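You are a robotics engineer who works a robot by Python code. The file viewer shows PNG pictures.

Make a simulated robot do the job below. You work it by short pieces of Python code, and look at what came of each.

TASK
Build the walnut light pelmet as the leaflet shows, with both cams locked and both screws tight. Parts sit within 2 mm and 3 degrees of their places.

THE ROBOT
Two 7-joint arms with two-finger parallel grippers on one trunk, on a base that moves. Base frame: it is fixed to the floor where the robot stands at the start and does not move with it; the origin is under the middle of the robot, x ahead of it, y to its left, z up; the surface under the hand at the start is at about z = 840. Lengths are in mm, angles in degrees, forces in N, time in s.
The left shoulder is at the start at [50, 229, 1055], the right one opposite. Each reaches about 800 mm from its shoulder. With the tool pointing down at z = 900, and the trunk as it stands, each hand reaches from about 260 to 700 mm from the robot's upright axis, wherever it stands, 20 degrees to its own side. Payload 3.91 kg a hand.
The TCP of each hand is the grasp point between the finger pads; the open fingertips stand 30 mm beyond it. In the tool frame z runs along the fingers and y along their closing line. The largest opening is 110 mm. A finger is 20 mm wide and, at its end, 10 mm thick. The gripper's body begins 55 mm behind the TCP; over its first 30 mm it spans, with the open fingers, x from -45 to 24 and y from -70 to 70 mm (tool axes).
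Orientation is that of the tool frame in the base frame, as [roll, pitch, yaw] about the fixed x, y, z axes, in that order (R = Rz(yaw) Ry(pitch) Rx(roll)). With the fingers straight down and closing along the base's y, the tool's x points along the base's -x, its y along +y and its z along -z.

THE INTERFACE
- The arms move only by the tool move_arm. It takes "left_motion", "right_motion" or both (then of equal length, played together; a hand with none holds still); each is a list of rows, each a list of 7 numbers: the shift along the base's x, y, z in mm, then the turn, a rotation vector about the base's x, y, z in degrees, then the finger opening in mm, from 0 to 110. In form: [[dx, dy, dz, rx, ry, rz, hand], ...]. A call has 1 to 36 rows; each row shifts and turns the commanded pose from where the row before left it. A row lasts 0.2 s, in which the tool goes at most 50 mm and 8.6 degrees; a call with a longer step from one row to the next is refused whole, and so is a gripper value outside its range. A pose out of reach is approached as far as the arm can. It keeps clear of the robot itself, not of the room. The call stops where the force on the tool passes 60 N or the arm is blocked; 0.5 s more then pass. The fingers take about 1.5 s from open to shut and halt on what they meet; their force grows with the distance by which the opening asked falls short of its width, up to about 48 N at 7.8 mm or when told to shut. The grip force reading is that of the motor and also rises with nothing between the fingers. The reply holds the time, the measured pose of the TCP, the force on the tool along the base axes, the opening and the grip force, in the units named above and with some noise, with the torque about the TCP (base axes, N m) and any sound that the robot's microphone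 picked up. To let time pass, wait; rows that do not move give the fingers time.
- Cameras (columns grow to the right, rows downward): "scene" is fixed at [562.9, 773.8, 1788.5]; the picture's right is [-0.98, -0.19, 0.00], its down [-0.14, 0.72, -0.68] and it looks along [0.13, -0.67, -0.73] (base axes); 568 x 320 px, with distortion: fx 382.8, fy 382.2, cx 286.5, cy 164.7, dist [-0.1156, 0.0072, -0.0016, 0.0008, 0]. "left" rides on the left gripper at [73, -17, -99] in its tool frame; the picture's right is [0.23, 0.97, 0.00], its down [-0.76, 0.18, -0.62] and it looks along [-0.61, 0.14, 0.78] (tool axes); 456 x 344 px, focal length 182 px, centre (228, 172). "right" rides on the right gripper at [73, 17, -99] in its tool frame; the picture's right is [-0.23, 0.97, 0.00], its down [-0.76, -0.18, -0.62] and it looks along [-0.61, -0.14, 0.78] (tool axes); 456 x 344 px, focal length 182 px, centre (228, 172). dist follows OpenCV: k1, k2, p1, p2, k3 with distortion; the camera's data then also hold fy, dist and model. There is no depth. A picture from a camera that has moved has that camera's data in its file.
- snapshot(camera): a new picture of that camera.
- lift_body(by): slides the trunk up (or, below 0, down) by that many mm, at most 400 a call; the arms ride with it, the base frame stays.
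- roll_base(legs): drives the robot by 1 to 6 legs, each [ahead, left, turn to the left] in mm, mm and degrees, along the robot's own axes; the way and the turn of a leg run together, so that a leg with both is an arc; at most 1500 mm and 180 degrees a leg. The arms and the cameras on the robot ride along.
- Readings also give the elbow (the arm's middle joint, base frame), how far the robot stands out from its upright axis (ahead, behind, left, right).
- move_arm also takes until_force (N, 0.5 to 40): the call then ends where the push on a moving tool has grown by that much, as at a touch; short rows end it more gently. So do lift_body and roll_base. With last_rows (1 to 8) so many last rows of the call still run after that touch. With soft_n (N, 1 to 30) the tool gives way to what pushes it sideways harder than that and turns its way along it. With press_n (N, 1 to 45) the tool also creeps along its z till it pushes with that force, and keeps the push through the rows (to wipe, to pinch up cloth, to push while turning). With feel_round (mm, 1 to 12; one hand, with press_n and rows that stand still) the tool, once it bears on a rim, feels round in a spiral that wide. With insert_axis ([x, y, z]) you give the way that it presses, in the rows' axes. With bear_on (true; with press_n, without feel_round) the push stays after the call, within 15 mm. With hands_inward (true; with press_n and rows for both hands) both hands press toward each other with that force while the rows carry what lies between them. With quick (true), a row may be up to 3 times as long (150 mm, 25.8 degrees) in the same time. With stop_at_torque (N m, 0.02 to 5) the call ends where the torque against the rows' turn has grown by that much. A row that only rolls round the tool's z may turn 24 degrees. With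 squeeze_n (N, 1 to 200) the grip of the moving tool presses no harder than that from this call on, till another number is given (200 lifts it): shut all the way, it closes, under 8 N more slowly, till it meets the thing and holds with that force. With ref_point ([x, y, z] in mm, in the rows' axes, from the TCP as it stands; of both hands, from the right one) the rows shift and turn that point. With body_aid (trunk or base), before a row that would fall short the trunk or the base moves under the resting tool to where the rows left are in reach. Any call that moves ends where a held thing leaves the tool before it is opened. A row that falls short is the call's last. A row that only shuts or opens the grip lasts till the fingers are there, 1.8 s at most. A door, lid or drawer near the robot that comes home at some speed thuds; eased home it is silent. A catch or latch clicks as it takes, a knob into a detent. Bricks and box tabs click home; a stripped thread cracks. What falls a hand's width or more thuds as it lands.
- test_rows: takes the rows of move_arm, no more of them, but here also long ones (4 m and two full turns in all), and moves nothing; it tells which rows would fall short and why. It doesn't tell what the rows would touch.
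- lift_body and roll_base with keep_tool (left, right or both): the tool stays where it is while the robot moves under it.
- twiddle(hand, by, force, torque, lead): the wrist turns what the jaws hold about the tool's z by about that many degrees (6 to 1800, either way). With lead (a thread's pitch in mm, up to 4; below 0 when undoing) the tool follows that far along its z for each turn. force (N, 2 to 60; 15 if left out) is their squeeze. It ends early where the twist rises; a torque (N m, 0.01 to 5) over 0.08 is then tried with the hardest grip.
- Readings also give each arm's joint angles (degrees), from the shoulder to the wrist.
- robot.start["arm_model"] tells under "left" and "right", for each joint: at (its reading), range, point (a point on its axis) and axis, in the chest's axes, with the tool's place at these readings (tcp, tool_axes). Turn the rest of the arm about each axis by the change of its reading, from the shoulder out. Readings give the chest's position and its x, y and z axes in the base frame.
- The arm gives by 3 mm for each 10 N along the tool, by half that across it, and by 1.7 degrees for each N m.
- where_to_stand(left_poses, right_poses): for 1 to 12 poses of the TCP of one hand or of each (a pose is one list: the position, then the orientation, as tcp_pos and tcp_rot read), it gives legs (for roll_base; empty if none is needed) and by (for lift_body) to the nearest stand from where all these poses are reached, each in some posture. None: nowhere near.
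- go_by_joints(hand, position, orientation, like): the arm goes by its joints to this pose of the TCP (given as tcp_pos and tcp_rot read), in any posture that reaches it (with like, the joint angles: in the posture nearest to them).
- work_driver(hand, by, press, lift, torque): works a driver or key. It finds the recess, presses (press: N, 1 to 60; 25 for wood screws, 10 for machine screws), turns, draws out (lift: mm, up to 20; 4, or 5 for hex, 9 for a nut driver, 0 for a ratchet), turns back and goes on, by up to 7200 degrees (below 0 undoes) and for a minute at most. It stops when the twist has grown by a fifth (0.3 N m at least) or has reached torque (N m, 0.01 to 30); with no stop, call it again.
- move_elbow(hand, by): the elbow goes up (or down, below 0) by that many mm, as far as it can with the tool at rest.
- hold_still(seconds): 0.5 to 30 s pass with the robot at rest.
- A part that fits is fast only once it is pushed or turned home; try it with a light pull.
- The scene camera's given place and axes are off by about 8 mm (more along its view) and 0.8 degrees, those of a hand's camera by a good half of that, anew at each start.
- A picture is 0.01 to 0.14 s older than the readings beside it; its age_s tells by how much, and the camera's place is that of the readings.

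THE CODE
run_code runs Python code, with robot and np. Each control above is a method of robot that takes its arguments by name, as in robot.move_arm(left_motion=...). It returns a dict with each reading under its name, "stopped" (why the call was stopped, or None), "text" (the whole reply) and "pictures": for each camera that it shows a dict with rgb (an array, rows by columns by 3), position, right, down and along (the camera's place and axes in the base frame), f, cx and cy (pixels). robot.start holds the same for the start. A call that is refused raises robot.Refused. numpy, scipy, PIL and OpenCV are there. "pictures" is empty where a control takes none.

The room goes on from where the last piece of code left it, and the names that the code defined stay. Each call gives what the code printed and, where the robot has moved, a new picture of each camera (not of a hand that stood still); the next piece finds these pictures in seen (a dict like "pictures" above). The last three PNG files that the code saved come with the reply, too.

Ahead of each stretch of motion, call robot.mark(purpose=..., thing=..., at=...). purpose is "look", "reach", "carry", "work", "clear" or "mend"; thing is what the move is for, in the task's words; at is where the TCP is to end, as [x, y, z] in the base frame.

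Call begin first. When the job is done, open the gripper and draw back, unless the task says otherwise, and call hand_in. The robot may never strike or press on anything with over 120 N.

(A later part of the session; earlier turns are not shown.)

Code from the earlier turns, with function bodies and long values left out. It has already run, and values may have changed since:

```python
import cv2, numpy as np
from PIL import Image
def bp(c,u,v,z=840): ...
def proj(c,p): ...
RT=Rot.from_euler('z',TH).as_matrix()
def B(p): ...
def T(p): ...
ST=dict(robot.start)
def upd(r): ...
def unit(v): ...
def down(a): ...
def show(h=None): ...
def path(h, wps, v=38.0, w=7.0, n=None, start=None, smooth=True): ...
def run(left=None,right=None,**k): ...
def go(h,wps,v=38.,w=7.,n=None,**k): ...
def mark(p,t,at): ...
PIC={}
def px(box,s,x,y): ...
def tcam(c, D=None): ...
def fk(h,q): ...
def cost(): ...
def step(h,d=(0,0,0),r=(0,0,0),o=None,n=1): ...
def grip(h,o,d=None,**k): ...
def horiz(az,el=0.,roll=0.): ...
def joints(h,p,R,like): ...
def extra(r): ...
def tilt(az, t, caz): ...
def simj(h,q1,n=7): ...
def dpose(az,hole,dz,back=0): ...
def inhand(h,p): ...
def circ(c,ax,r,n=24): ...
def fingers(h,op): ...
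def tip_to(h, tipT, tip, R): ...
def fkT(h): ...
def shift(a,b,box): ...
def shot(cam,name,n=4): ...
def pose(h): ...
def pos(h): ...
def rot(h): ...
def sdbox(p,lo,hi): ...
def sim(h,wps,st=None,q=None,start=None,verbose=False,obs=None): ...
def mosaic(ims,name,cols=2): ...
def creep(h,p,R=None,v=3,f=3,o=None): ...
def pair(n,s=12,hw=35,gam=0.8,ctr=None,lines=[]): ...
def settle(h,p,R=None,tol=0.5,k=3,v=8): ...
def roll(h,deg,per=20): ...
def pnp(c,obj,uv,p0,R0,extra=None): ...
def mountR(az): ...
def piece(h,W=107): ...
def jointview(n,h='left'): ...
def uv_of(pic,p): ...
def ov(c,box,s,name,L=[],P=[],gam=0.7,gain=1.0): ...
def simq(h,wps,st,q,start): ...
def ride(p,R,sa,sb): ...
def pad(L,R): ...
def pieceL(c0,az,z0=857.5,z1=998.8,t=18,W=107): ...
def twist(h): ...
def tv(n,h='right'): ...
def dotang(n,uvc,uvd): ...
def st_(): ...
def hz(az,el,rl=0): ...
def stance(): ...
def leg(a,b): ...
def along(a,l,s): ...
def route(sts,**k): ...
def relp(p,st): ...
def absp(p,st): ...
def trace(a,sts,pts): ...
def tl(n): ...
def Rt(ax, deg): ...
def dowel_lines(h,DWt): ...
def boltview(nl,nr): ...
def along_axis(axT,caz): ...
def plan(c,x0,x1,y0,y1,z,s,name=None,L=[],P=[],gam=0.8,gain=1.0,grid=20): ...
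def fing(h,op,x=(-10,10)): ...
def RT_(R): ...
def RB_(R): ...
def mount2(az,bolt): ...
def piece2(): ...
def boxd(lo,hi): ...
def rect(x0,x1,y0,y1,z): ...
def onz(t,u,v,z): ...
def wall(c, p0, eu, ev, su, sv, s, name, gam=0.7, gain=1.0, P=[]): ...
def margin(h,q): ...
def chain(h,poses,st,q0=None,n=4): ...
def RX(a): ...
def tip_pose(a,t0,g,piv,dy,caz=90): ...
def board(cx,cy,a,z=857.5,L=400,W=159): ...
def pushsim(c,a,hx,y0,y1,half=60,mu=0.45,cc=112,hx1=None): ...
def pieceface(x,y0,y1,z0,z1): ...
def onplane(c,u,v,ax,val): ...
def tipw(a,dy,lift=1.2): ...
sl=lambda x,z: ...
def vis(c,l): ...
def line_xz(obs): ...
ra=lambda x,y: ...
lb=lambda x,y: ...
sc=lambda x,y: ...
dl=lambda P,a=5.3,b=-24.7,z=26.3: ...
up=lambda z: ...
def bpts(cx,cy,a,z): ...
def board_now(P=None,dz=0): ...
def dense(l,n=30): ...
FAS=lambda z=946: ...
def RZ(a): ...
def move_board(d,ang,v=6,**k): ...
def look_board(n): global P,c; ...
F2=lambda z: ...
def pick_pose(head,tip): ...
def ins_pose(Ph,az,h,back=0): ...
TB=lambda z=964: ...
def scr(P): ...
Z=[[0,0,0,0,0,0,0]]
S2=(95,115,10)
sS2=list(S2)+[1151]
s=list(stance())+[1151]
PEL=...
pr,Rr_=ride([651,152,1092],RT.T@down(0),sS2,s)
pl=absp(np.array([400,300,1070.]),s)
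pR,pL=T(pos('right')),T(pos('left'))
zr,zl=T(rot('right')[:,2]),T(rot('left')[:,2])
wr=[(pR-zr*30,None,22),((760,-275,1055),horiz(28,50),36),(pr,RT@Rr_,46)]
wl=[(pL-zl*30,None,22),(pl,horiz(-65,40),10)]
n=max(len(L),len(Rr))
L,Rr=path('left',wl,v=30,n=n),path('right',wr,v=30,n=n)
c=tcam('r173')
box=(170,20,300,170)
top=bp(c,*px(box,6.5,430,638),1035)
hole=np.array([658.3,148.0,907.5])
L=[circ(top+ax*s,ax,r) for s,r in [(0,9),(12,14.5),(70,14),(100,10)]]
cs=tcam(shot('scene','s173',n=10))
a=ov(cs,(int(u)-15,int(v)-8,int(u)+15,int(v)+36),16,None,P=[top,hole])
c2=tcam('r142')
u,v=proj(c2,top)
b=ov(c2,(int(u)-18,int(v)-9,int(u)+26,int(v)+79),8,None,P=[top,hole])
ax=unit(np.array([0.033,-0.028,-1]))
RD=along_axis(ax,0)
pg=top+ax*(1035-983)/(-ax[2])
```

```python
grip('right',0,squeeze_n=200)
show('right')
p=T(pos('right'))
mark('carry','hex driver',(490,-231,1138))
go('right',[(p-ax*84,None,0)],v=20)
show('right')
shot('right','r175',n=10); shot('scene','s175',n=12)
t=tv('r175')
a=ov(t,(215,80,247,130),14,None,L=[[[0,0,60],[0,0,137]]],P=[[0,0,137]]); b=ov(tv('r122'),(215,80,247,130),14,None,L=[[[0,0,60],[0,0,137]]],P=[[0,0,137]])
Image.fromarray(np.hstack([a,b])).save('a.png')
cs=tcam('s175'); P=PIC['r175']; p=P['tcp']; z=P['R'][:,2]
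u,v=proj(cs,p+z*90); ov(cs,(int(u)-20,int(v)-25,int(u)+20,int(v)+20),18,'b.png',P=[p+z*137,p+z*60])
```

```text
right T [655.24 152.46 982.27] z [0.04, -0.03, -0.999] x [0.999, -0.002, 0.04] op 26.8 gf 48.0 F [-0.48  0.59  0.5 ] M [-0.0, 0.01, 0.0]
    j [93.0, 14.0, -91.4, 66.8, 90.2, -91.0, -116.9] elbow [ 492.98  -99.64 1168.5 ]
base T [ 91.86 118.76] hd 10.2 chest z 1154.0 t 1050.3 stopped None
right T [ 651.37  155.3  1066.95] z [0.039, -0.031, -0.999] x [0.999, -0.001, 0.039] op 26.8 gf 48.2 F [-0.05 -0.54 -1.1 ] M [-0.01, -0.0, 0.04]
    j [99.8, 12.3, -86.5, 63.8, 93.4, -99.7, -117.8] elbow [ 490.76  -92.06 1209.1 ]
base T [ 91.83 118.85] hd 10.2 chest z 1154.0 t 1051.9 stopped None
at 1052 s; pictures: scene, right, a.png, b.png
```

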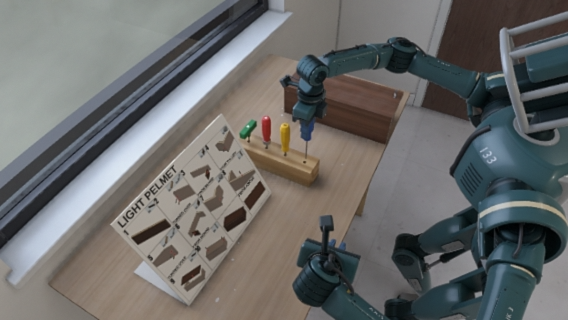

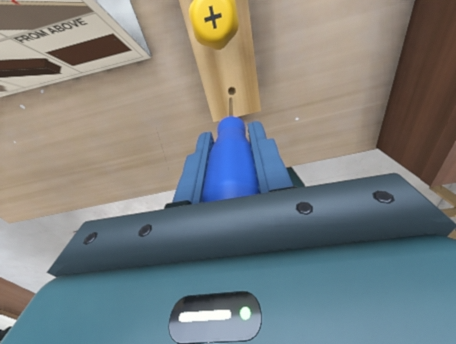

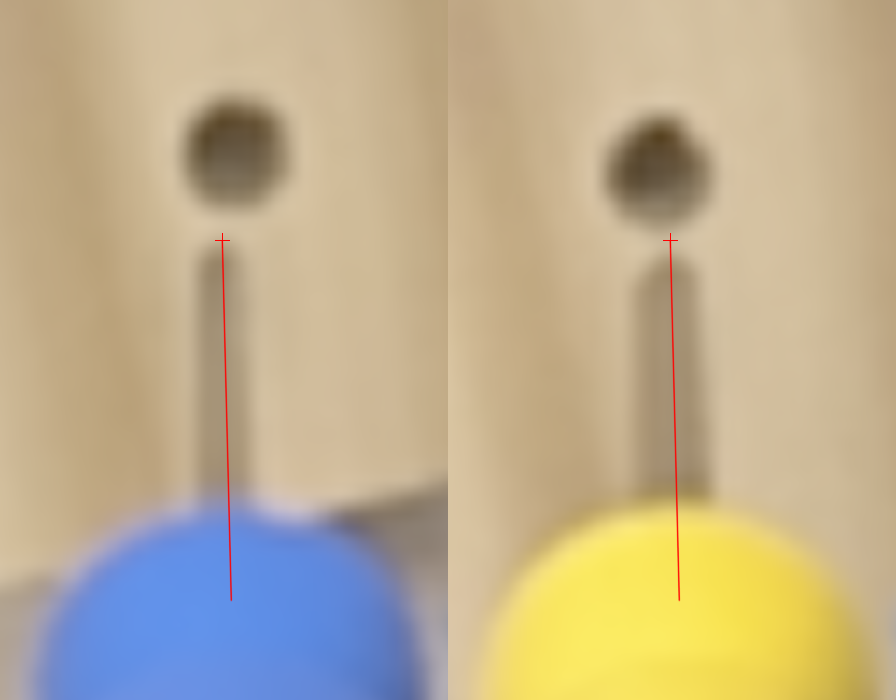

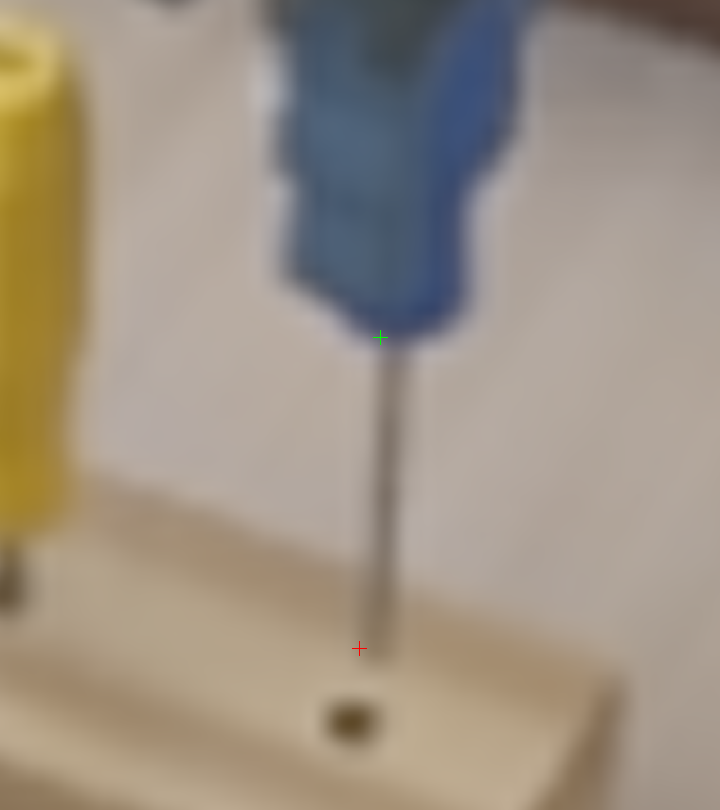

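```python
RP=horiz(-75,35); cP=np.array([492,-137,964.]); pP=cP-T(RP@np.array([-10,0,30.])); print(pP)
for st in [(230,-430,35,1250),(235,-410,32,1250),(220,-440,38,1230),(240,-420,35,1210)]:
    o=chain('right',[((490,-231,1140),down(st[2])),((490,-231,1100),down(st[2])),((848,-227,1140),down(st[2])),((848,-227,1100),down(st[2]))],st)
    print(st,[(np.round(x[0]).astype(int).tolist(),x[1]) for x in (o[0],o[2],o[3])],relp([490,-231,0],st).round())
    o=chain('left',[(pP,RP)],st); print('   L',np.round(o[0][0]).astype(int).tolist(),o[0][1],o[0][2].round())
```

```text
[ 487.12 -118.8   989.4 ]
(230, -430, 35, 1250) [([99, 14, -84, 111, 102, -95, -82], 0.0), ([98, 18, -89, 45, 93, -97, -153], 0.0), ([94, 19, -90, 47, 92, -94, -152], 0.0)] [327.  14.   0.]
   L [54, 51, -70, 100, -60, 65, -78] 0.0 [ 151.   74. 1132.]
(235, -410, 32, 1250) [([100, 13, -83, 114, 102, -94, -79], 0.0), ([98, 17, -89, 47, 93, -97, -150], 0.0), ([94, 18, -90, 49, 92, -93, -149], 0.0)] [311.  17.   0.]
   L [52, 56, -70, 107, -60, 61, -76] 0.0 [ 157.  100. 1138.]
(220, -440, 38, 1230) [([101, 17, -82, 110, 104, -96, -85], 0.0), ([99, 19, -89, 41, 93, -100, -158], 0.0), ([96, 21, -90, 45, 92, -96, -156], 0.0)] [341.  -2.   0.]
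   L [58, 46, -70, 96, -59, 70, -77] 0.0 [ 148.   58. 1115.]
(240, -420, 35, 1210) [([105, 14, -81, 112, 108, -96, -80], 0.0), ([102, 20, -88, 48, 95, -101, -151], 0.0), ([98, 22, -89, 52, 94, -97, -149], 0.0)] [313.  11.   0.]
   L [57, 54, -69, 107, -58, 66, -72] 0.0 [ 152.   90. 1108.]
at 1052 s; pictures: none, as the robot has not moved
```

```python
G=(238,-420,35)
r=upd(robot.lift_body(by=80)); 
s=list(stance())+[1234]; sG_=list(G)+[1234]
pr,Rr_=ride([490,-231,1156],RT.T@down(20),sG_,s); pl,Rl=ride(pP+np.array([-12,45,60]),RT.T@RP,sG_,s); print(pr,pl)
wr=[(pr,RT@Rr_,0)]; wl=[(pl,RT@Rl,0)]
qr=sim('right',wr); ql=sim('left',wl)
Rr=path('right',wr); L=path('left',wl); n=max(len(L),len(Rr)); L,Rr=path('left',wl,n=n),path('right',wr,n=n)
print(robot.test_rows(left_motion=L,right_motion=Rr)['text'])
run(left=L,right=Rr)
trace(stance(),[(130,-160,20),G],[relp(pr,s),relp(pl,s)])
show()
```

```text
[ 399.9   184.62 1156.  ] [ 452.33  333.56 1049.4 ]
right end q [105.03  14.47 -82.16 111.89 107.9  -95.06 -65.76] el [ 481.28 -103.07 1313.56] err 0 near: {}
left end q [ 61.16  57.94 -66.37 103.79 -52.43  73.11 -74.85] el [ 214.76  630.59 1151.95] err 0 near: {}
every row is in reach
[97. 49. 13.] [[402.0, 127.0], [448.0, 279.0]]
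[105. -21.  15.] [[406.0, 71.0], [446.0, 223.0]]
[116. -91.  18.] [[413.0, 14.0], [446.0, 168.0]]
[ 130. -160.   20.] [[422.0, -43.0], [449.0, 113.0]]
[ 151. -228.   24.] [[435.0, -91.0], [451.0, 66.0]]
[ 175. -294.   28.] [[450.0, -139.0], [456.0, 19.0]]
[ 205. -358.   31.] [[468.0, -186.0], [464.0, -28.0]]
[ 238. -420.   35.] [[490.0, -231.0], [475.0, -74.0]]
left T [ 453.29  332.01 1051.08] z [-0.133, -0.808, -0.574] x [-0.1, -0.565, 0.819] op 0.2 gf 35.4 F [ 0.07 -0.6  -1.  ] M [0.01, 0.02, 0.0]
    j [60.1, 58.1, -64.7, 104.1, -53.0, 73.7, -74.5] elbow [ 212.02  626.38 1149.4 ]
right T [ 400.53  185.81 1156.48] z [0.004, 0.001, -1.0] x [0.996, -0.086, 0.004] op 26.8 gf 48.2 F [-0.11 -0.34 -0.5 ] M [0.01, -0.02, 0.01]
    j [103.8, 13.8, -80.8, 111.7, 107.0, -96.3, -64.9] elbow [ 484.14 -100.77 1309.7 ]
base T [ 91.86 118.76] hd 10.2 chest z 1232.3 t 1055.7 stopped None
at 1056 s; pictures: scene, right, left
```

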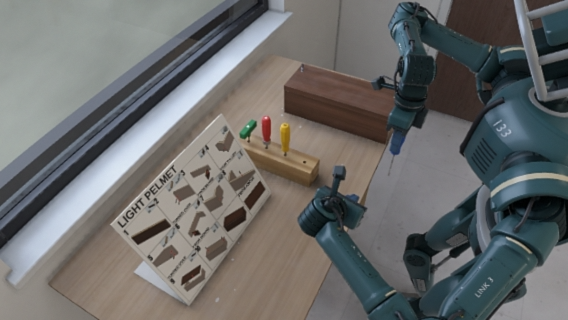

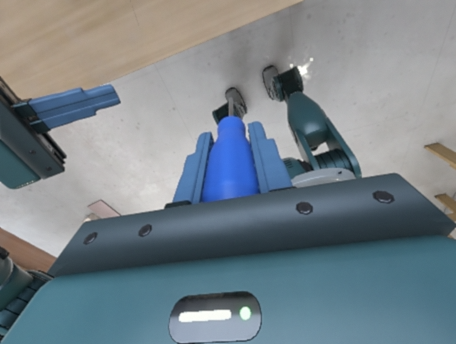

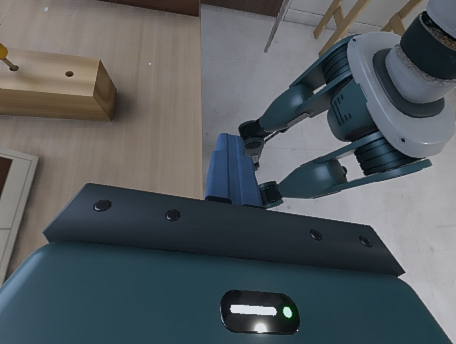

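```python
r=route([(130,-160,20),G])
show()
shot('right','r176',n=10); shot('left','l176',n=10)
HN=np.array([490.4,-231,995.]); HF=np.array([848,-227.2,995.])
P=PIC['r176']; tipw_=lambda P,x=-1.5,z=137.5:P['tcp']+P['R']@np.array([x,0,z])
ov(tcam('r176'),(190,50,280,130),10,'a.png',L=[circ(HN,[0,0,1],5),TB()],P=[tipw_(P)])
print(proj(tcam('l176'),HN),proj(tcam('l176'),tipw_(P)))
```

```text
STOP stopped in leg 2: the robot was blocked (the scanner: something stands in the base's way); the commanded pose is now the measured one
left T [ 474.53  -73.37 1052.34] z [0.208, -0.791, -0.576] x [0.141, -0.558, 0.818] op 0.2 gf 34.7 F [-0.21  0.36 -0.5 ] M [-0.05, -0.01, -0.01]
    j [60.1, 58.1, -64.6, 104.1, -52.9, 73.7, -74.5] elbow [ 136.84   98.57 1147.3 ]
right T [ 486.81 -228.6  1156.58] z [0.001, 0.004, -1.0] x [0.944, 0.331, 0.002] op 26.8 gf 47.8 F [ 0.27  0.5  -1.1 ] M [0.01, 0.0, -0.01]
    j [103.8, 13.8, -80.8, 111.8, 107.0, -96.3, -64.9] elbow [ 681.03 -454.84 1309.8 ]
base T [ 233.25 -420.33] hd 34.3 chest z 1232.1 t 1065.5 stopped stopped in leg 2: the robot was blocked (the scanner: something stands in the base's way); the commanded pose is now the measured one
[253.73  67.54] [263.82  53.66]
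at 1066 s; pictures: scene, right, left, a.png
```

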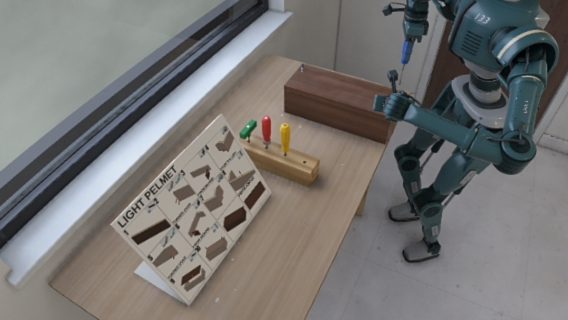

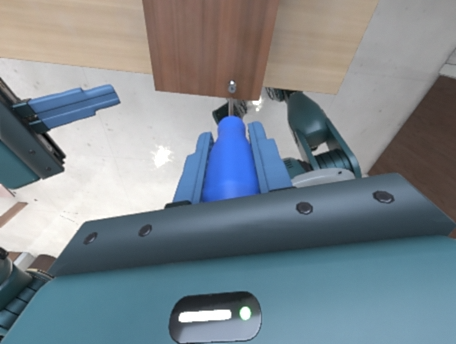

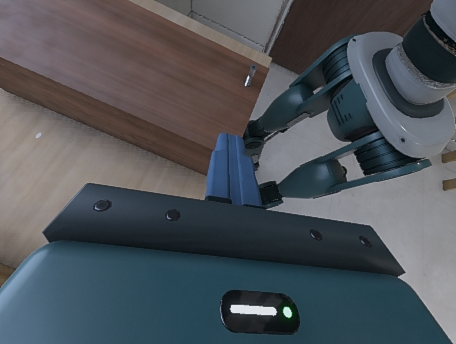

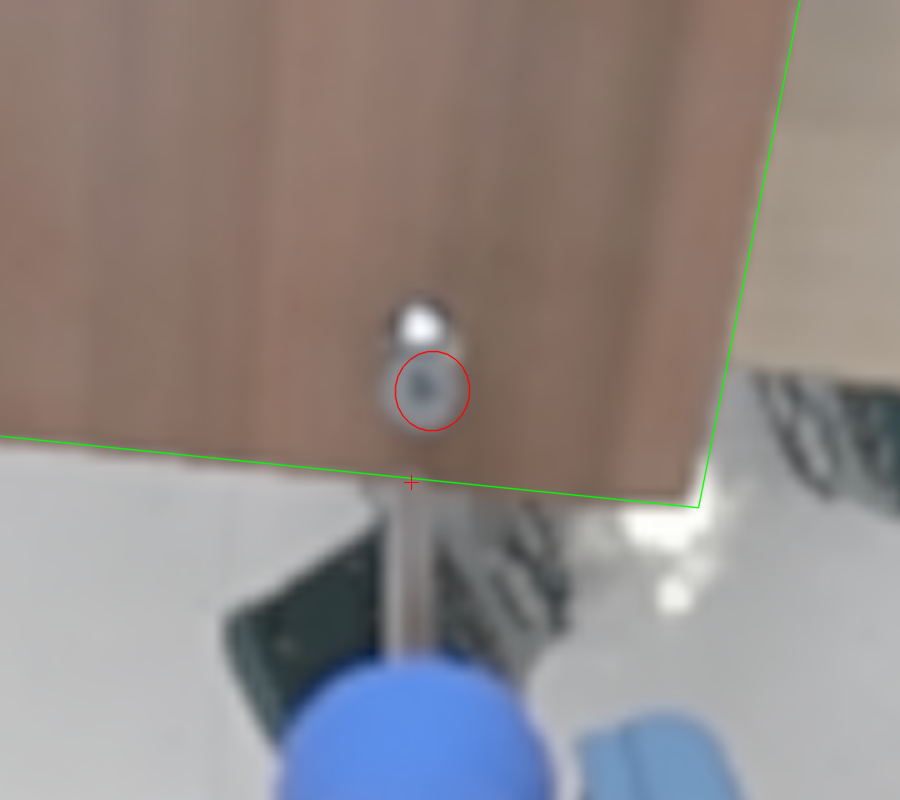

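```python
c=tcam('r176'); HN=bp(c,*px((190,50,280,130),10,423,388),995); print(HN)
RDv=down(20); pr=HN+np.array([0,0,5])-T(RDv@np.array([-1.5,0,137.5]))
wl=[(pP+np.array([-2,6,22]),RP,0),(pP+np.array([0,0,6]),RP,0)]
L=path('left',wl,v=18); Rr=path('right',[(pr,RDv,0)],v=6,n=len(L)); L,Rr=pad(L,Rr)
mark('reach','screw',pr)
run(left=L,right=Rr)
r=go('left',[(pP+np.array([0,0,-3]),None,0)],v=2.5,until_force=4)
mark('work','top board',pP)
run(left=Z*10,press_n=35,insert_axis=[0,0,-1],bear_on=True)
show()
def look_screw(n,H,box=(205,70,255,120),lb=None):
    shot('right','r%d'%n,n=10); shot('left','l%d'%n,n=10)
    P=PIC['r%d'%n]; ln=[P['tcp']+P['R']@np.array([-1,0,100.]),tipw_(P)]
    a=ov(tcam('r%d'%n),box,10,None,L=[circ(H,[0,0,1],5),ln])
    cl=tcam('l%d'%n); u,v=proj(cl,H); u,v=int(u),int(v)
    b=ov(cl,(u-25,v-20,u+25,v+30),10,None,L=[circ(H,[0,0,1],5),ln])
    Image.fromarray(np.hstack([a,b])).save('a.png'); print('tip',tipw_(P),'uv',u,v)
look_screw(177,HN)
```

```text
[ 490.65 -229.75  995.  ]
STOP stopped in row 5 (left hand): the force on the tool changed by as much as was asked; the commanded pose now lies on the row's line, as far along as the tool got
left T [ 489.48 -119.71  989.47] z [0.226, -0.805, -0.548] x [0.13, -0.533, 0.836] op 0.2 gf 35.1 F [-1.17  0.08 35.9 ] M [-0.64, -0.18, 0.0]
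    j [52.9, 52.5, -67.8, 104.1, -58.6, 64.5, -76.7] elbow [ 150.97   87.28 1113.  ]
right T [ 489.57 -231.02 1137.7 ] z [0.002, 0.005, -1.0] x [0.941, 0.338, 0.003] op 26.8 gf 47.7 F [ 0.02 -0.41 -0.5 ] M [0.02, 0.01, 0.03]
    j [101.7, 14.7, -82.5, 113.0, 104.3, -95.0, -65.7] elbow [ 686.1  -456.48 1296.1 ]
base T [ 233.25 -420.33] hd 34.3 chest z 1230.3 t 1070.7 stopped None
tip [ 488.4  -230.83 1000.2 ] uv 274 57
at 1071 s; pictures: scene, right, left, a.png
```

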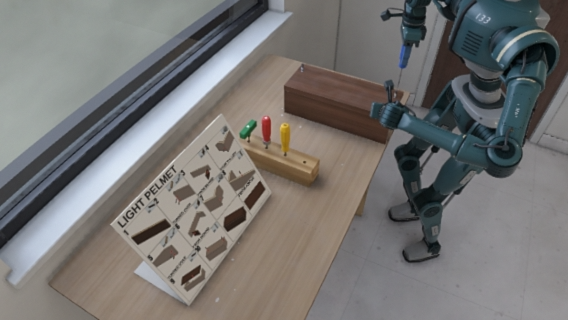

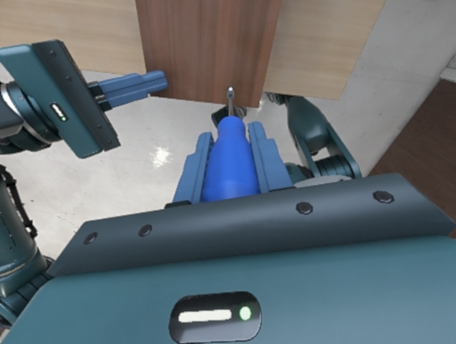

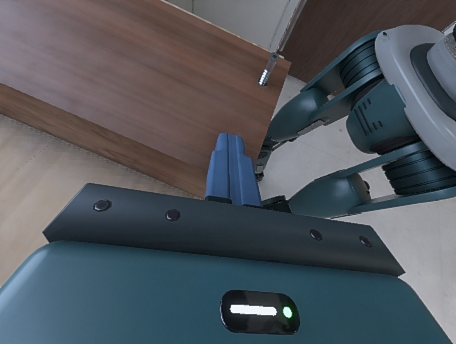

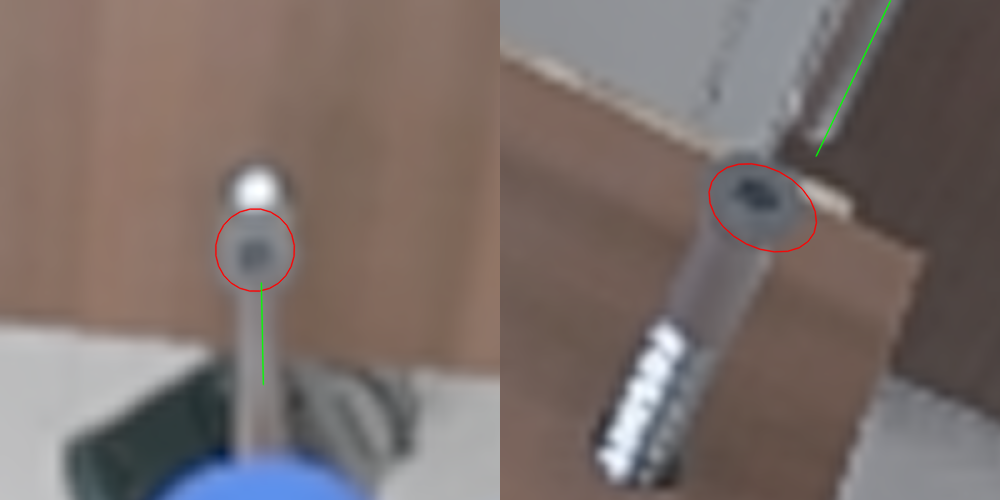

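```python
run(right=[list(B(np.array([1.6,0.7,-1.5])))+[0,0,0,0]]+Z)
show('right')
look_screw(178,HN)
```

```text
right T [ 493.45 -230.3  1136.85] z [0.005, 0.006, -1.0] x [0.941, 0.339, 0.006] op 26.8 gf 48.4 F [ 1.06 -0.42 -0.7 ] M [0.0, 0.0, 0.0]
    j [101.4, 14.8, -82.7, 112.6, 104.0, -95.0, -66.2] elbow [ 683.74 -455.92 1297.2 ]
base T [ 233.25 -420.33] hd 34.3 chest z 1230.3 t 1071.9 stopped None
tip [ 492.67 -230.05  999.34] uv 274 57
at 1072 s; pictures: scene, a.png
```

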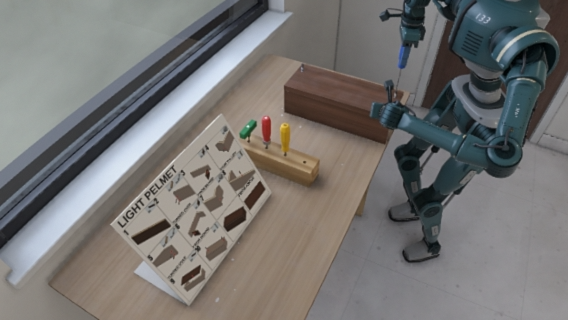

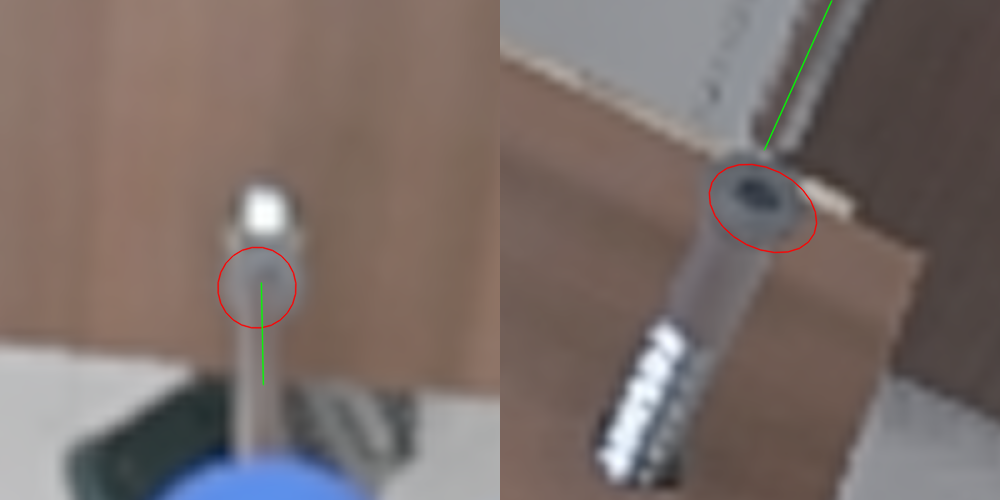

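```python
mark('work','screw',(490.5,-230,1100))
r=upd(robot.work_driver(hand='right',by=3000,press=25,lift=5,torque=2.0)); extra(r)
show(); print(twist('right'))
shot('left','l179',n=10); shot('right','r179',n=4)
cl=tcam('l179'); ov(cl,(245,35,295,100),14,'a.png',L=[circ([HN[0],HN[1],z],[0,0,1],5) for z in (995,985,975,964)])
```

```text
>> turned: 151.0
left T [ 489.67 -119.58  989.45] z [0.225, -0.806, -0.547] x [0.129, -0.532, 0.837] op 0.2 gf 34.4 F [-0.8  -0.13 34.2 ] M [-0.67, -0.18, -0.01]
    j [52.7, 52.4, -67.9, 103.8, -58.6, 64.5, -76.9] elbow [ 150.89   87.57 1116.5 ]
right T [ 489.78 -230.87 1133.42] z [-0.014, -0.001, -1.0] x [-0.991, 0.135, 0.014] op 26.8 gf 47.7 F [ 0.62  0.39 -0.7 ] M [0.01, -0.01, 0.02]
    j [103.2, 15.1, -85.2, 113.0, 105.7, -92.1, 140.9] elbow [ 683.13 -465.58 1304.5 ]
base T [ 233.25 -420.33] hd 34.3 chest z 1232.3 t 1130.1 stopped None
-0.020169979105535942
at 1130 s; pictures: scene, right, a.png
```

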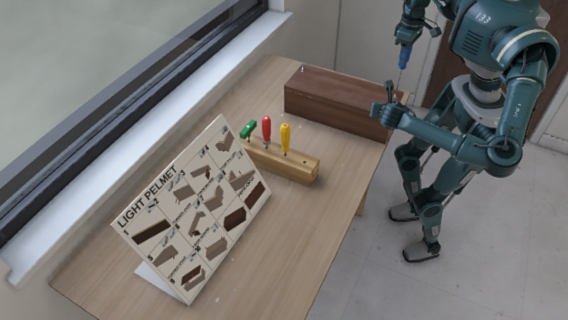

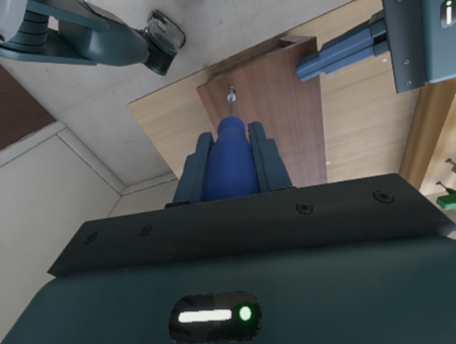

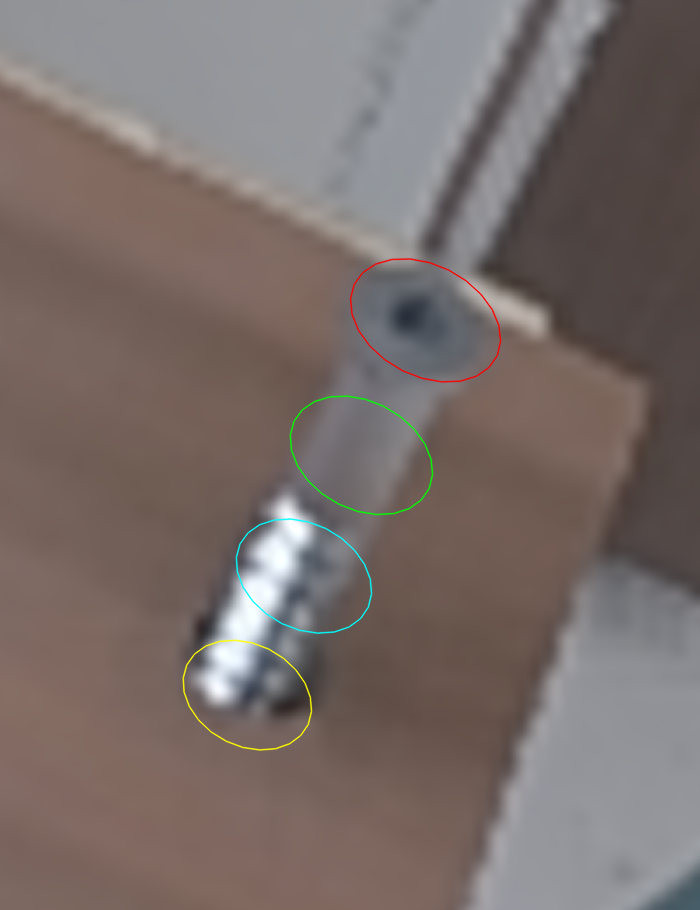

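```python
print(r['text'][-900:])
def upright(up=1.0):
    p,R=T(pos('right')),RT.T@rot('right'); tip=p+R@np.array([-1.5,0,137.5])
    caz=np.degrees(np.arctan2(R[1,0],R[0,0])); Rn=down(caz); pn=tip+np.array([0,0,up])-T(Rn@np.array([-1.5,0,137.5]))
    return go('right',[(pn,Rn,0)],v=2,w=0.6)
upright()
show('right')
shot('left','l180',n=10)
cl=tcam('l180'); ov(cl,(245,35,295,100),14,'a.png',L=[circ([HN[0],HN[1],z],[0,0,1],5) for z in (995,985,975,964)])
```

```text
p_pos: [435.9, -251.8, 988.9]
left_tcp_rot: [-178.5, -56.9, -92.5]
left_ft_force: [-0.8, 0.1, 34.2]
left_still pressing with: 35
left_wrist_torque: [-0.69, 0.01, -0.01]
left_opening: 0.2
left_finger_force: 34.4
left_joint angles: [52.7, 52.4, -67.9, 103.8, -58.6, 64.5, -76.9]
left_elbow: [169.4, 41.7, 1116.5]
right_tcp_pos: [404.7, -359.8, 1133.4]
right_tcp_rot: [-179.8, -0.7, 156.1]
right_ft_force: [0.7, 0.2, -0.7]
right_wrist_torque: [0.01, -0.01, 0.02]
right_opening: 26.8
right_finger_force: 47.7
right_joint angles: [103.2, 15.1, -85.2, 113.0, 105.7, -92.1, 140.9]
right_elbow: [525.0, -638.6, 1304.5]
trunk travel left (down, up): [-453.0, 50.0]
robot x, y, heading: [105.9, -468.9, 18.0]
stands out: [483.0, 295.0, 533.0, 344.0]
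chest position: [106.1, -467.0, 1232.3]
chest axes: [[0.9504, 0.3111, 0.0022], [-0.3111, 0.9504, 0.0005], [-0.0019, -0.0011, 1.0]]
stops so far: 4
turned: 151.0
right T [ 486.69 -231.09 1133.79] z [-0.001, -0.004, -1.0] x [-0.991, 0.133, 0.0] op 26.8 gf 48.0 F [-0.25  0.14 -1.  ] M [0.02, 0.01, -0.02]
    j [103.7, 14.3, -85.3, 113.1, 105.6, -92.3, 141.7] elbow [ 682.32 -461.03 1307.1 ]
base T [ 233.25 -420.33] hd 34.3 chest z 1232.3 t 1130.8 stopped None
at 1131 s; pictures: scene, a.png
```

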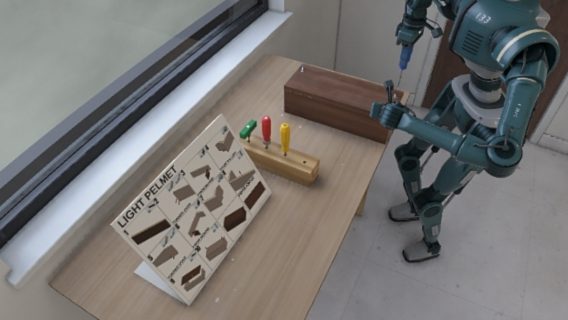

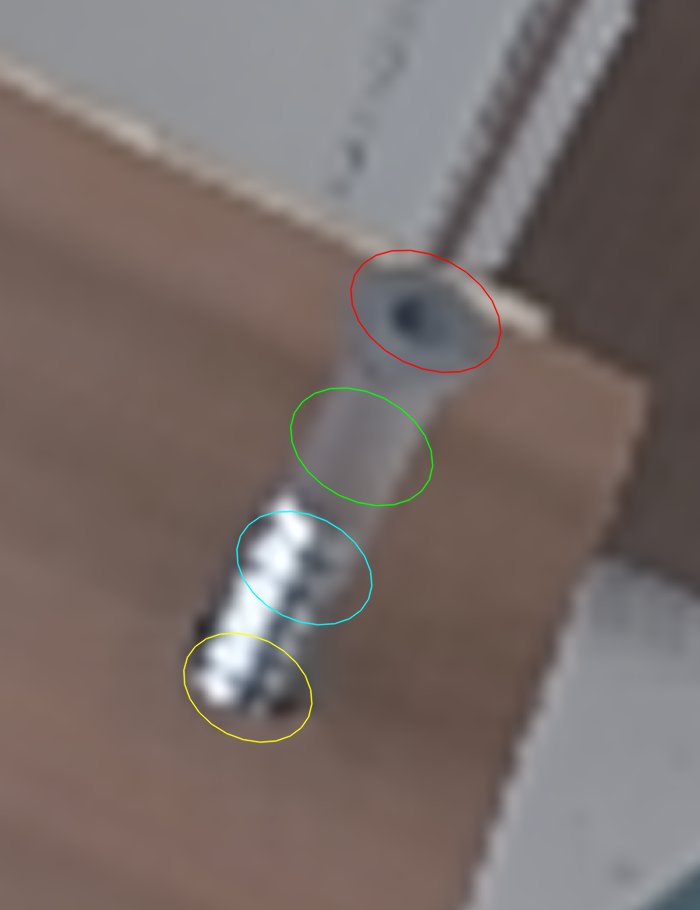

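```python
run(right=[list(B(np.array([1.2,0.4,0.5])))+[0,0,0,0]]+Z)
shot('left','l181',n=6)
a=ov(tcam('l181'),(245,35,295,100),9,None)
t0_=ST['t']
r=upd(robot.work_driver(hand='right',by=3000,press=25,lift=5,torque=2.0)); extra(r)
show('right'); print(ST['t']-t0_)
shot('left','l182',n=10)
b=ov(tcam('l182'),(245,35,295,100),9,None,L=[circ([HN[0],HN[1],z],[0,0,1],5) for z in (995,985,975,964)])
Image.fromarray(np.hstack([a,b])).save('a.png')
```

```text
>> turned: 843.0
right T [ 488.38 -233.56 1124.71] z [-0.006, 0.015, -1.0] x [-0.706, 0.708, 0.014] op 26.8 gf 47.7 F [-0.33  0.42 -0.1 ] M [0.0, 0.0, 0.04]
    j [128.1, 11.9, -110.3, 115.1, 121.6, -65.7, 169.2] elbow [ 634.98 -478.   1422.4 ]
base T [ 233.25 -420.33] hd 34.3 chest z 1239.5 t 1190.2 stopped None
58.799999999999955
at 1190 s; pictures: scene, right, a.png
```

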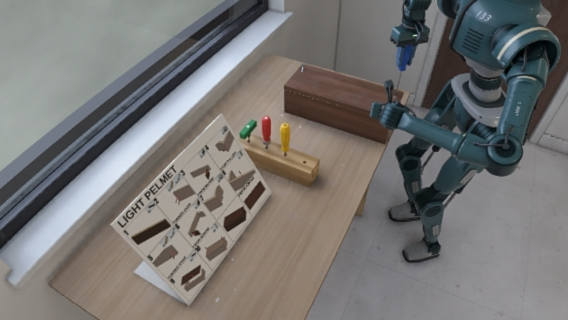

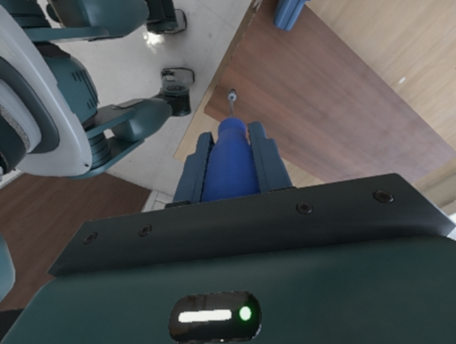

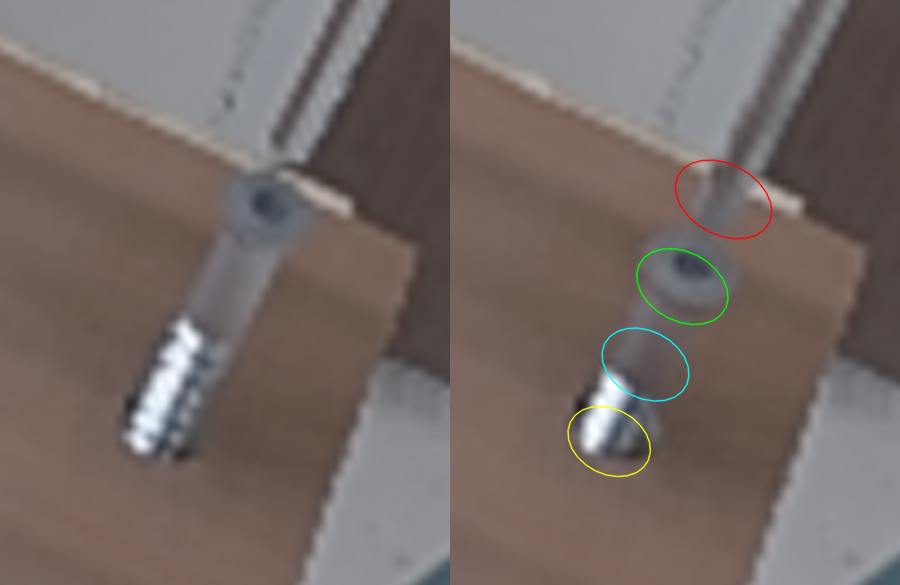

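```python
def upright(up=1.0):
    R=rot('right'); z=R[:,2]; w=np.degrees(np.cross(z,[0,0,-1.])); ref=R@np.array([-1.5,0,137.5])
    if np.linalg.norm(w)<0.5: return
    rows=[[0,0,up/2]+[float(a) for a in w/2]+[0]]*2
    run(right=rows+Z,ref_point=[float(a) for a in ref])
def screw_round(n,H,box=(245,35,295,100),by=3000,torque=2.0,press=25):
    global r
    upright()
    shot('left','l%da'%n,n=6); a=ov(tcam('l%da'%n),box,9,None)
    t0_=ST['t']
    r=upd(robot.work_driver(hand='right',by=by,press=press,lift=5,torque=torque)); extra(r)
    show('right'); print(ST['t']-t0_,'left',T(pos('left')),T(ST['left_ft_force']),'tip z',T(pos('right'))[2]-136)
    shot('left','l%d'%n,n=10)
    b=ov(tcam('l%d'%n),box,9,None,L=[circ([H[0],H[1],z],[0,0,1],5) for z in (995,985,975,964)])
    Image.fromarray(np.hstack([a,b])).save('a.png')
screw_round(183,HN)
```

```text
>> turned: 178.0
right T [ 490.56 -233.68 1115.08] z [-0.022, 0.024, -0.999] x [-0.935, 0.353, 0.029] op 26.8 gf 48.4 F [-1.05 -1.04  6.2 ] M [-0.16, 0.05, 0.01]
    j [97.5, 16.4, -84.4, 115.6, 99.9, -91.9, 155.1] elbow [ 689.38 -465.21 1281.6 ]
base T [ 233.25 -420.33] hd 34.3 chest z 1240.8 t 1243.1 stopped None
51.799999999999955 left [ 489.39 -118.96  989.21] [ 1.21 -0.58 36.  ] tip z 979.0771284685497
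at 1243 s; pictures: scene, right, a.png
```

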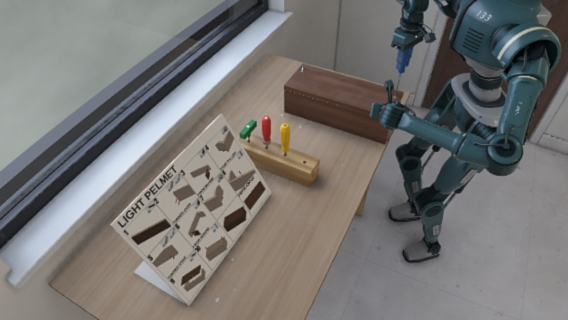

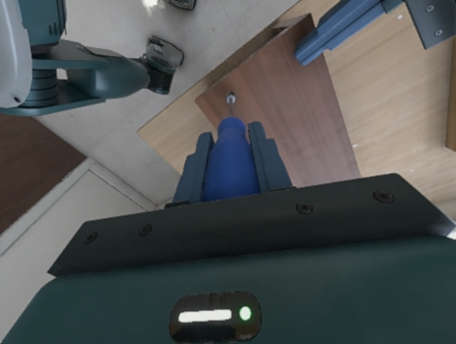

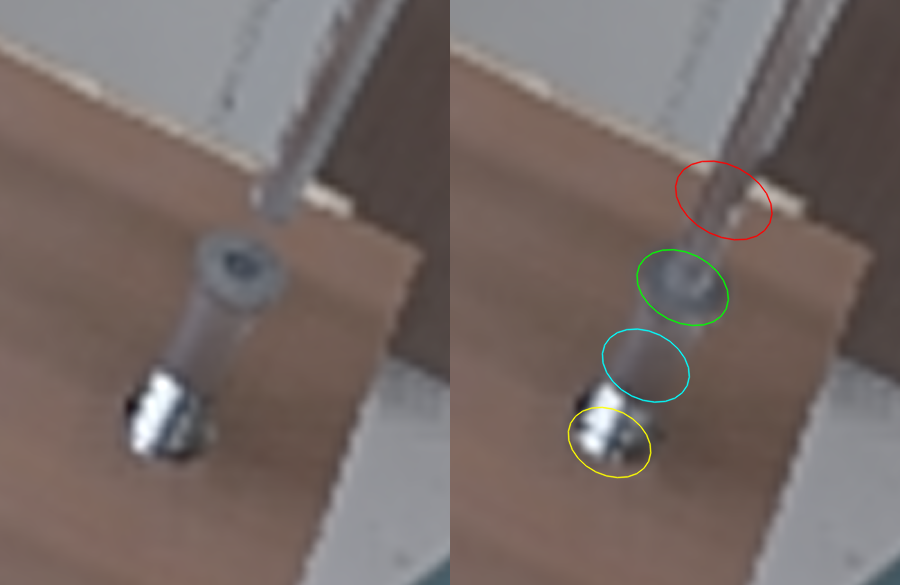

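```python
upright(0)
show('right')
t0_=ST['t']
r=upd(robot.work_driver(hand='right',by=3000,press=25,lift=5,torque=2.0)); extra(r)
show('right'); print(ST['t']-t0_,'left',T(pos('left')),T(ST['left_ft_force']),'tip z',T(pos('right'))[2]-136)
shot('left','l184',n=10)
ov(tcam('l184'),(245,35,295,100),12,'a.png',L=[circ([HN[0],HN[1],z],[0,0,1],5) for z in (995,985,975,964)])
```

```text
right T [ 486.85 -231.32 1116.34] z [0.007, 0.008, -1.0] x [-0.936, 0.351, -0.004] op 26.8 gf 47.9 F [-0.17 -1.92  7.6 ] M [-0.13, -0.09, -0.19]
    j [96.6, 14.3, -83.1, 114.8, 98.9, -95.0, 156.2] elbow [ 687.7  -453.41 1274.8 ]
base T [ 233.25 -420.33] hd 34.3 chest z 1237.9 t 1244.0 stopped None
  >> turned: 707.0
right T [ 489.4  -232.22 1116.23] z [-0.007, 0.005, -1.0] x [-0.983, 0.185, 0.008] op 26.8 gf 48.3 F [ 0.07  0.12 -0.9 ] M [0.03, -0.0, -0.05]
    j [93.5, 14.8, -81.3, 115.0, 97.3, -96.8, 146.0] elbow [ 689.44 -456.86 1268.3 ]
base T [ 233.25 -420.33] hd 34.3 chest z 1244.5 t 1295.5 stopped None
51.5 left [ 489.14 -119.24  989.23] [-0.84 -0.35 35.  ] tip z 980.2320310313448
at 1296 s; pictures: scene, right, a.png
```

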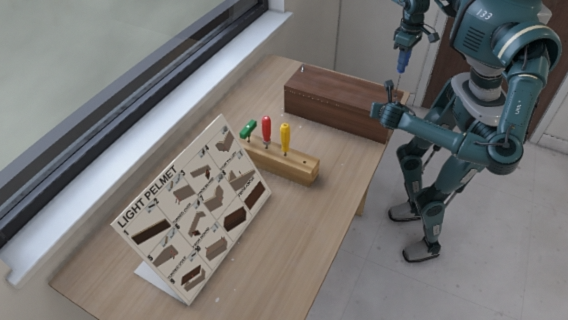

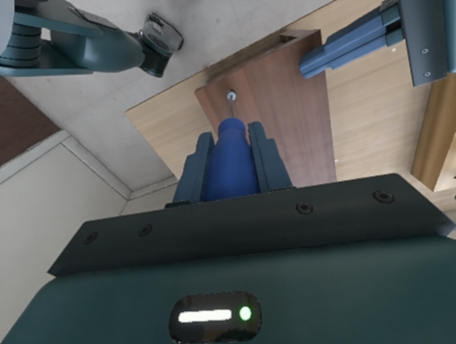

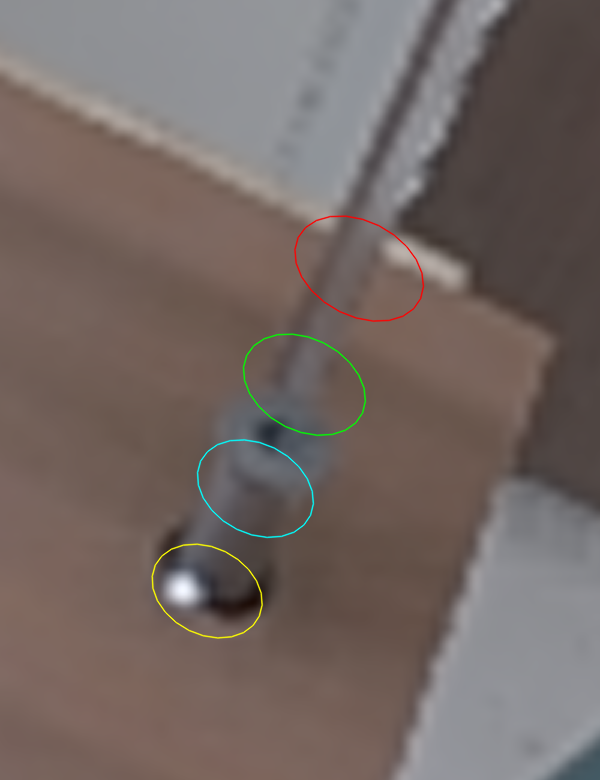

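```python
def screw_round(n,H,box=(245,35,295,100),by=3000,torque=2.0,press=25,up=None):
    global r
    if up is not None: upright(up)
    t0_=ST['t']
    r=upd(robot.work_driver(hand='right',by=by,press=press,lift=5,torque=torque)); extra(r)
    show('right'); print(ST['t']-t0_,'left',T(pos('left')),T(ST['left_ft_force']),'tip z',T(pos('right'))[2]-134)
    shot('left','l%d'%n,n=10)
    ov(tcam('l%d'%n),box,12,'a.png',L=[circ([H[0],H[1],z],[0,0,1],5) for z in (995,985,975,964)])
screw_round(185,HN)
```

```text
>> turned: 963.0
right T [ 488.44 -232.6  1109.24] z [0.001, -0.001, -1.0] x [-0.996, -0.086, -0.001] op 26.8 gf 48.4 F [ 0.03 -0.1  -0.7 ] M [0.02, -0.02, 0.02]
    j [87.9, 13.5, -77.9, 115.1, 93.2, -101.4, 131.1] elbow [ 686.56 -449.16 1238.6 ]
base T [ 233.25 -420.33] hd 34.3 chest z 1246.0 t 1346.5 stopped None
51.0 left [ 489.22 -119.19  989.23] [ 0.25 -0.14 34.5 ] tip z 975.2395557143907
at 1347 s; pictures: scene, right, a.png
```

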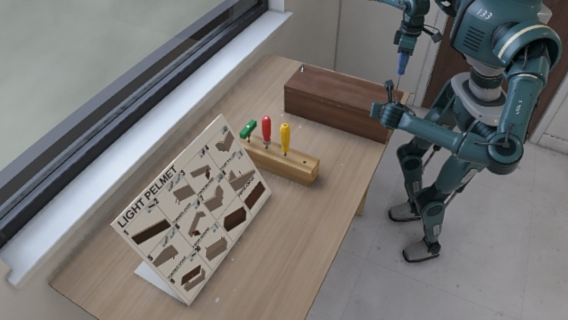

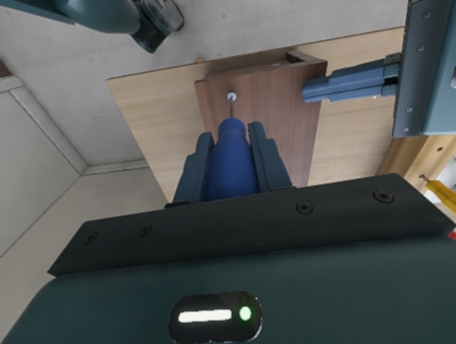

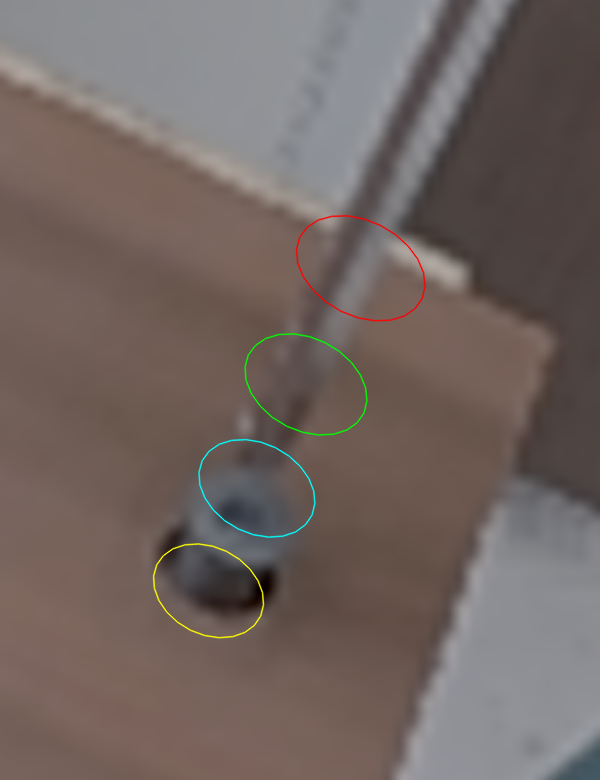

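```python
screw_round(186,HN)
```

```text
>> turned: 657.0
  >> stopped: the driver slides in the grip
right T [ 488.14 -234.21 1097.27] z [-0.001, 0.016, -1.0] x [-0.15, -0.989, -0.016] op 27.5 gf 47.5 F [ 0.22 -0.04 -0.6 ] M [0.13, 0.07, -0.01]
    j [84.7, 14.1, -77.9, 116.6, 89.8, -101.5, 54.9] elbow [ 687.52 -453.88 1224.1 ]
base T [ 233.25 -420.33] hd 34.3 chest z 1247.5 t 1385.5 stopped the driver slides in the grip
39.0 left [ 489.29 -118.91  989.25] [-0.88 -0.57 33.8 ] tip z 963.2716194859627
at 1386 s; pictures: scene, right, a.png
```

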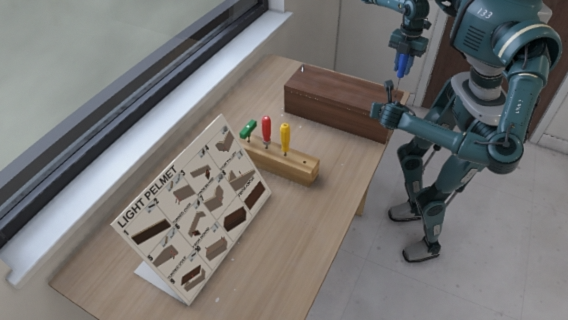

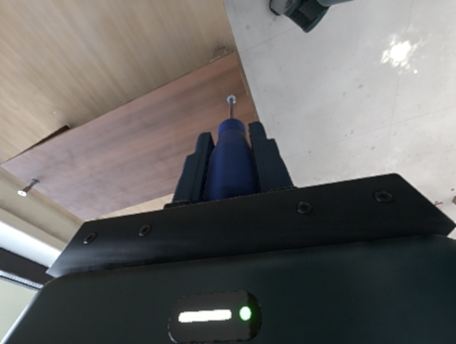

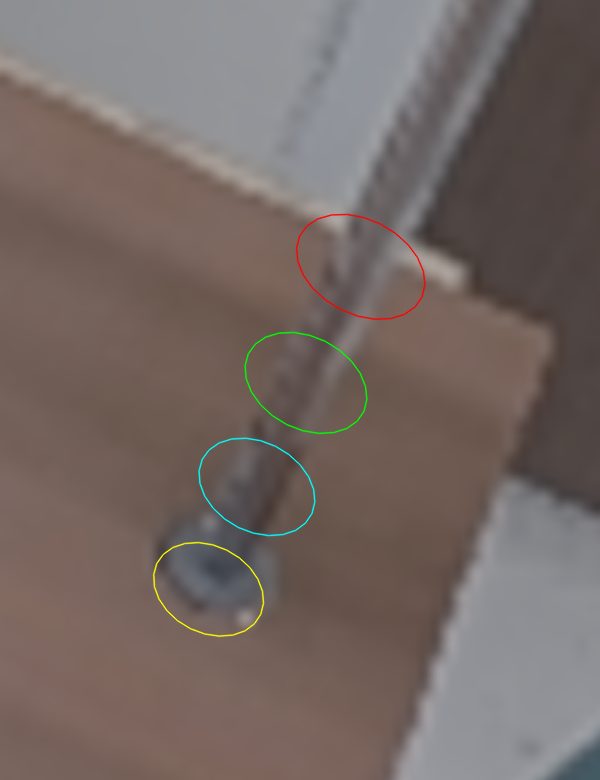

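```python
shot('left','l187',n=20); shot('right','r187',n=20)
bx=(252,68,276,92)
a=ov(tcam('l187'),bx,20,None,gam=0.8,gain=1.5); b=ov(tcam('l185'),bx,20,None,gam=0.8,gain=1.5)
Image.fromarray(np.hstack([b,a])).save('a.png')
a=ov(tv('r187'),(210,85,255,150),11,None,gam=0.6,L=[[[0,0,60],[0,0,137]]],P=[[0,0,137],[0,0,128]]); b=ov(tv('r175'),(210,85,255,150),11,None,L=[[[0,0,60],[0,0,137]]],P=[[0,0,137]])
Image.fromarray(np.hstack([b,a])).save('b.png')
```

```text
at 1386 s; pictures: a.png, b.png
```

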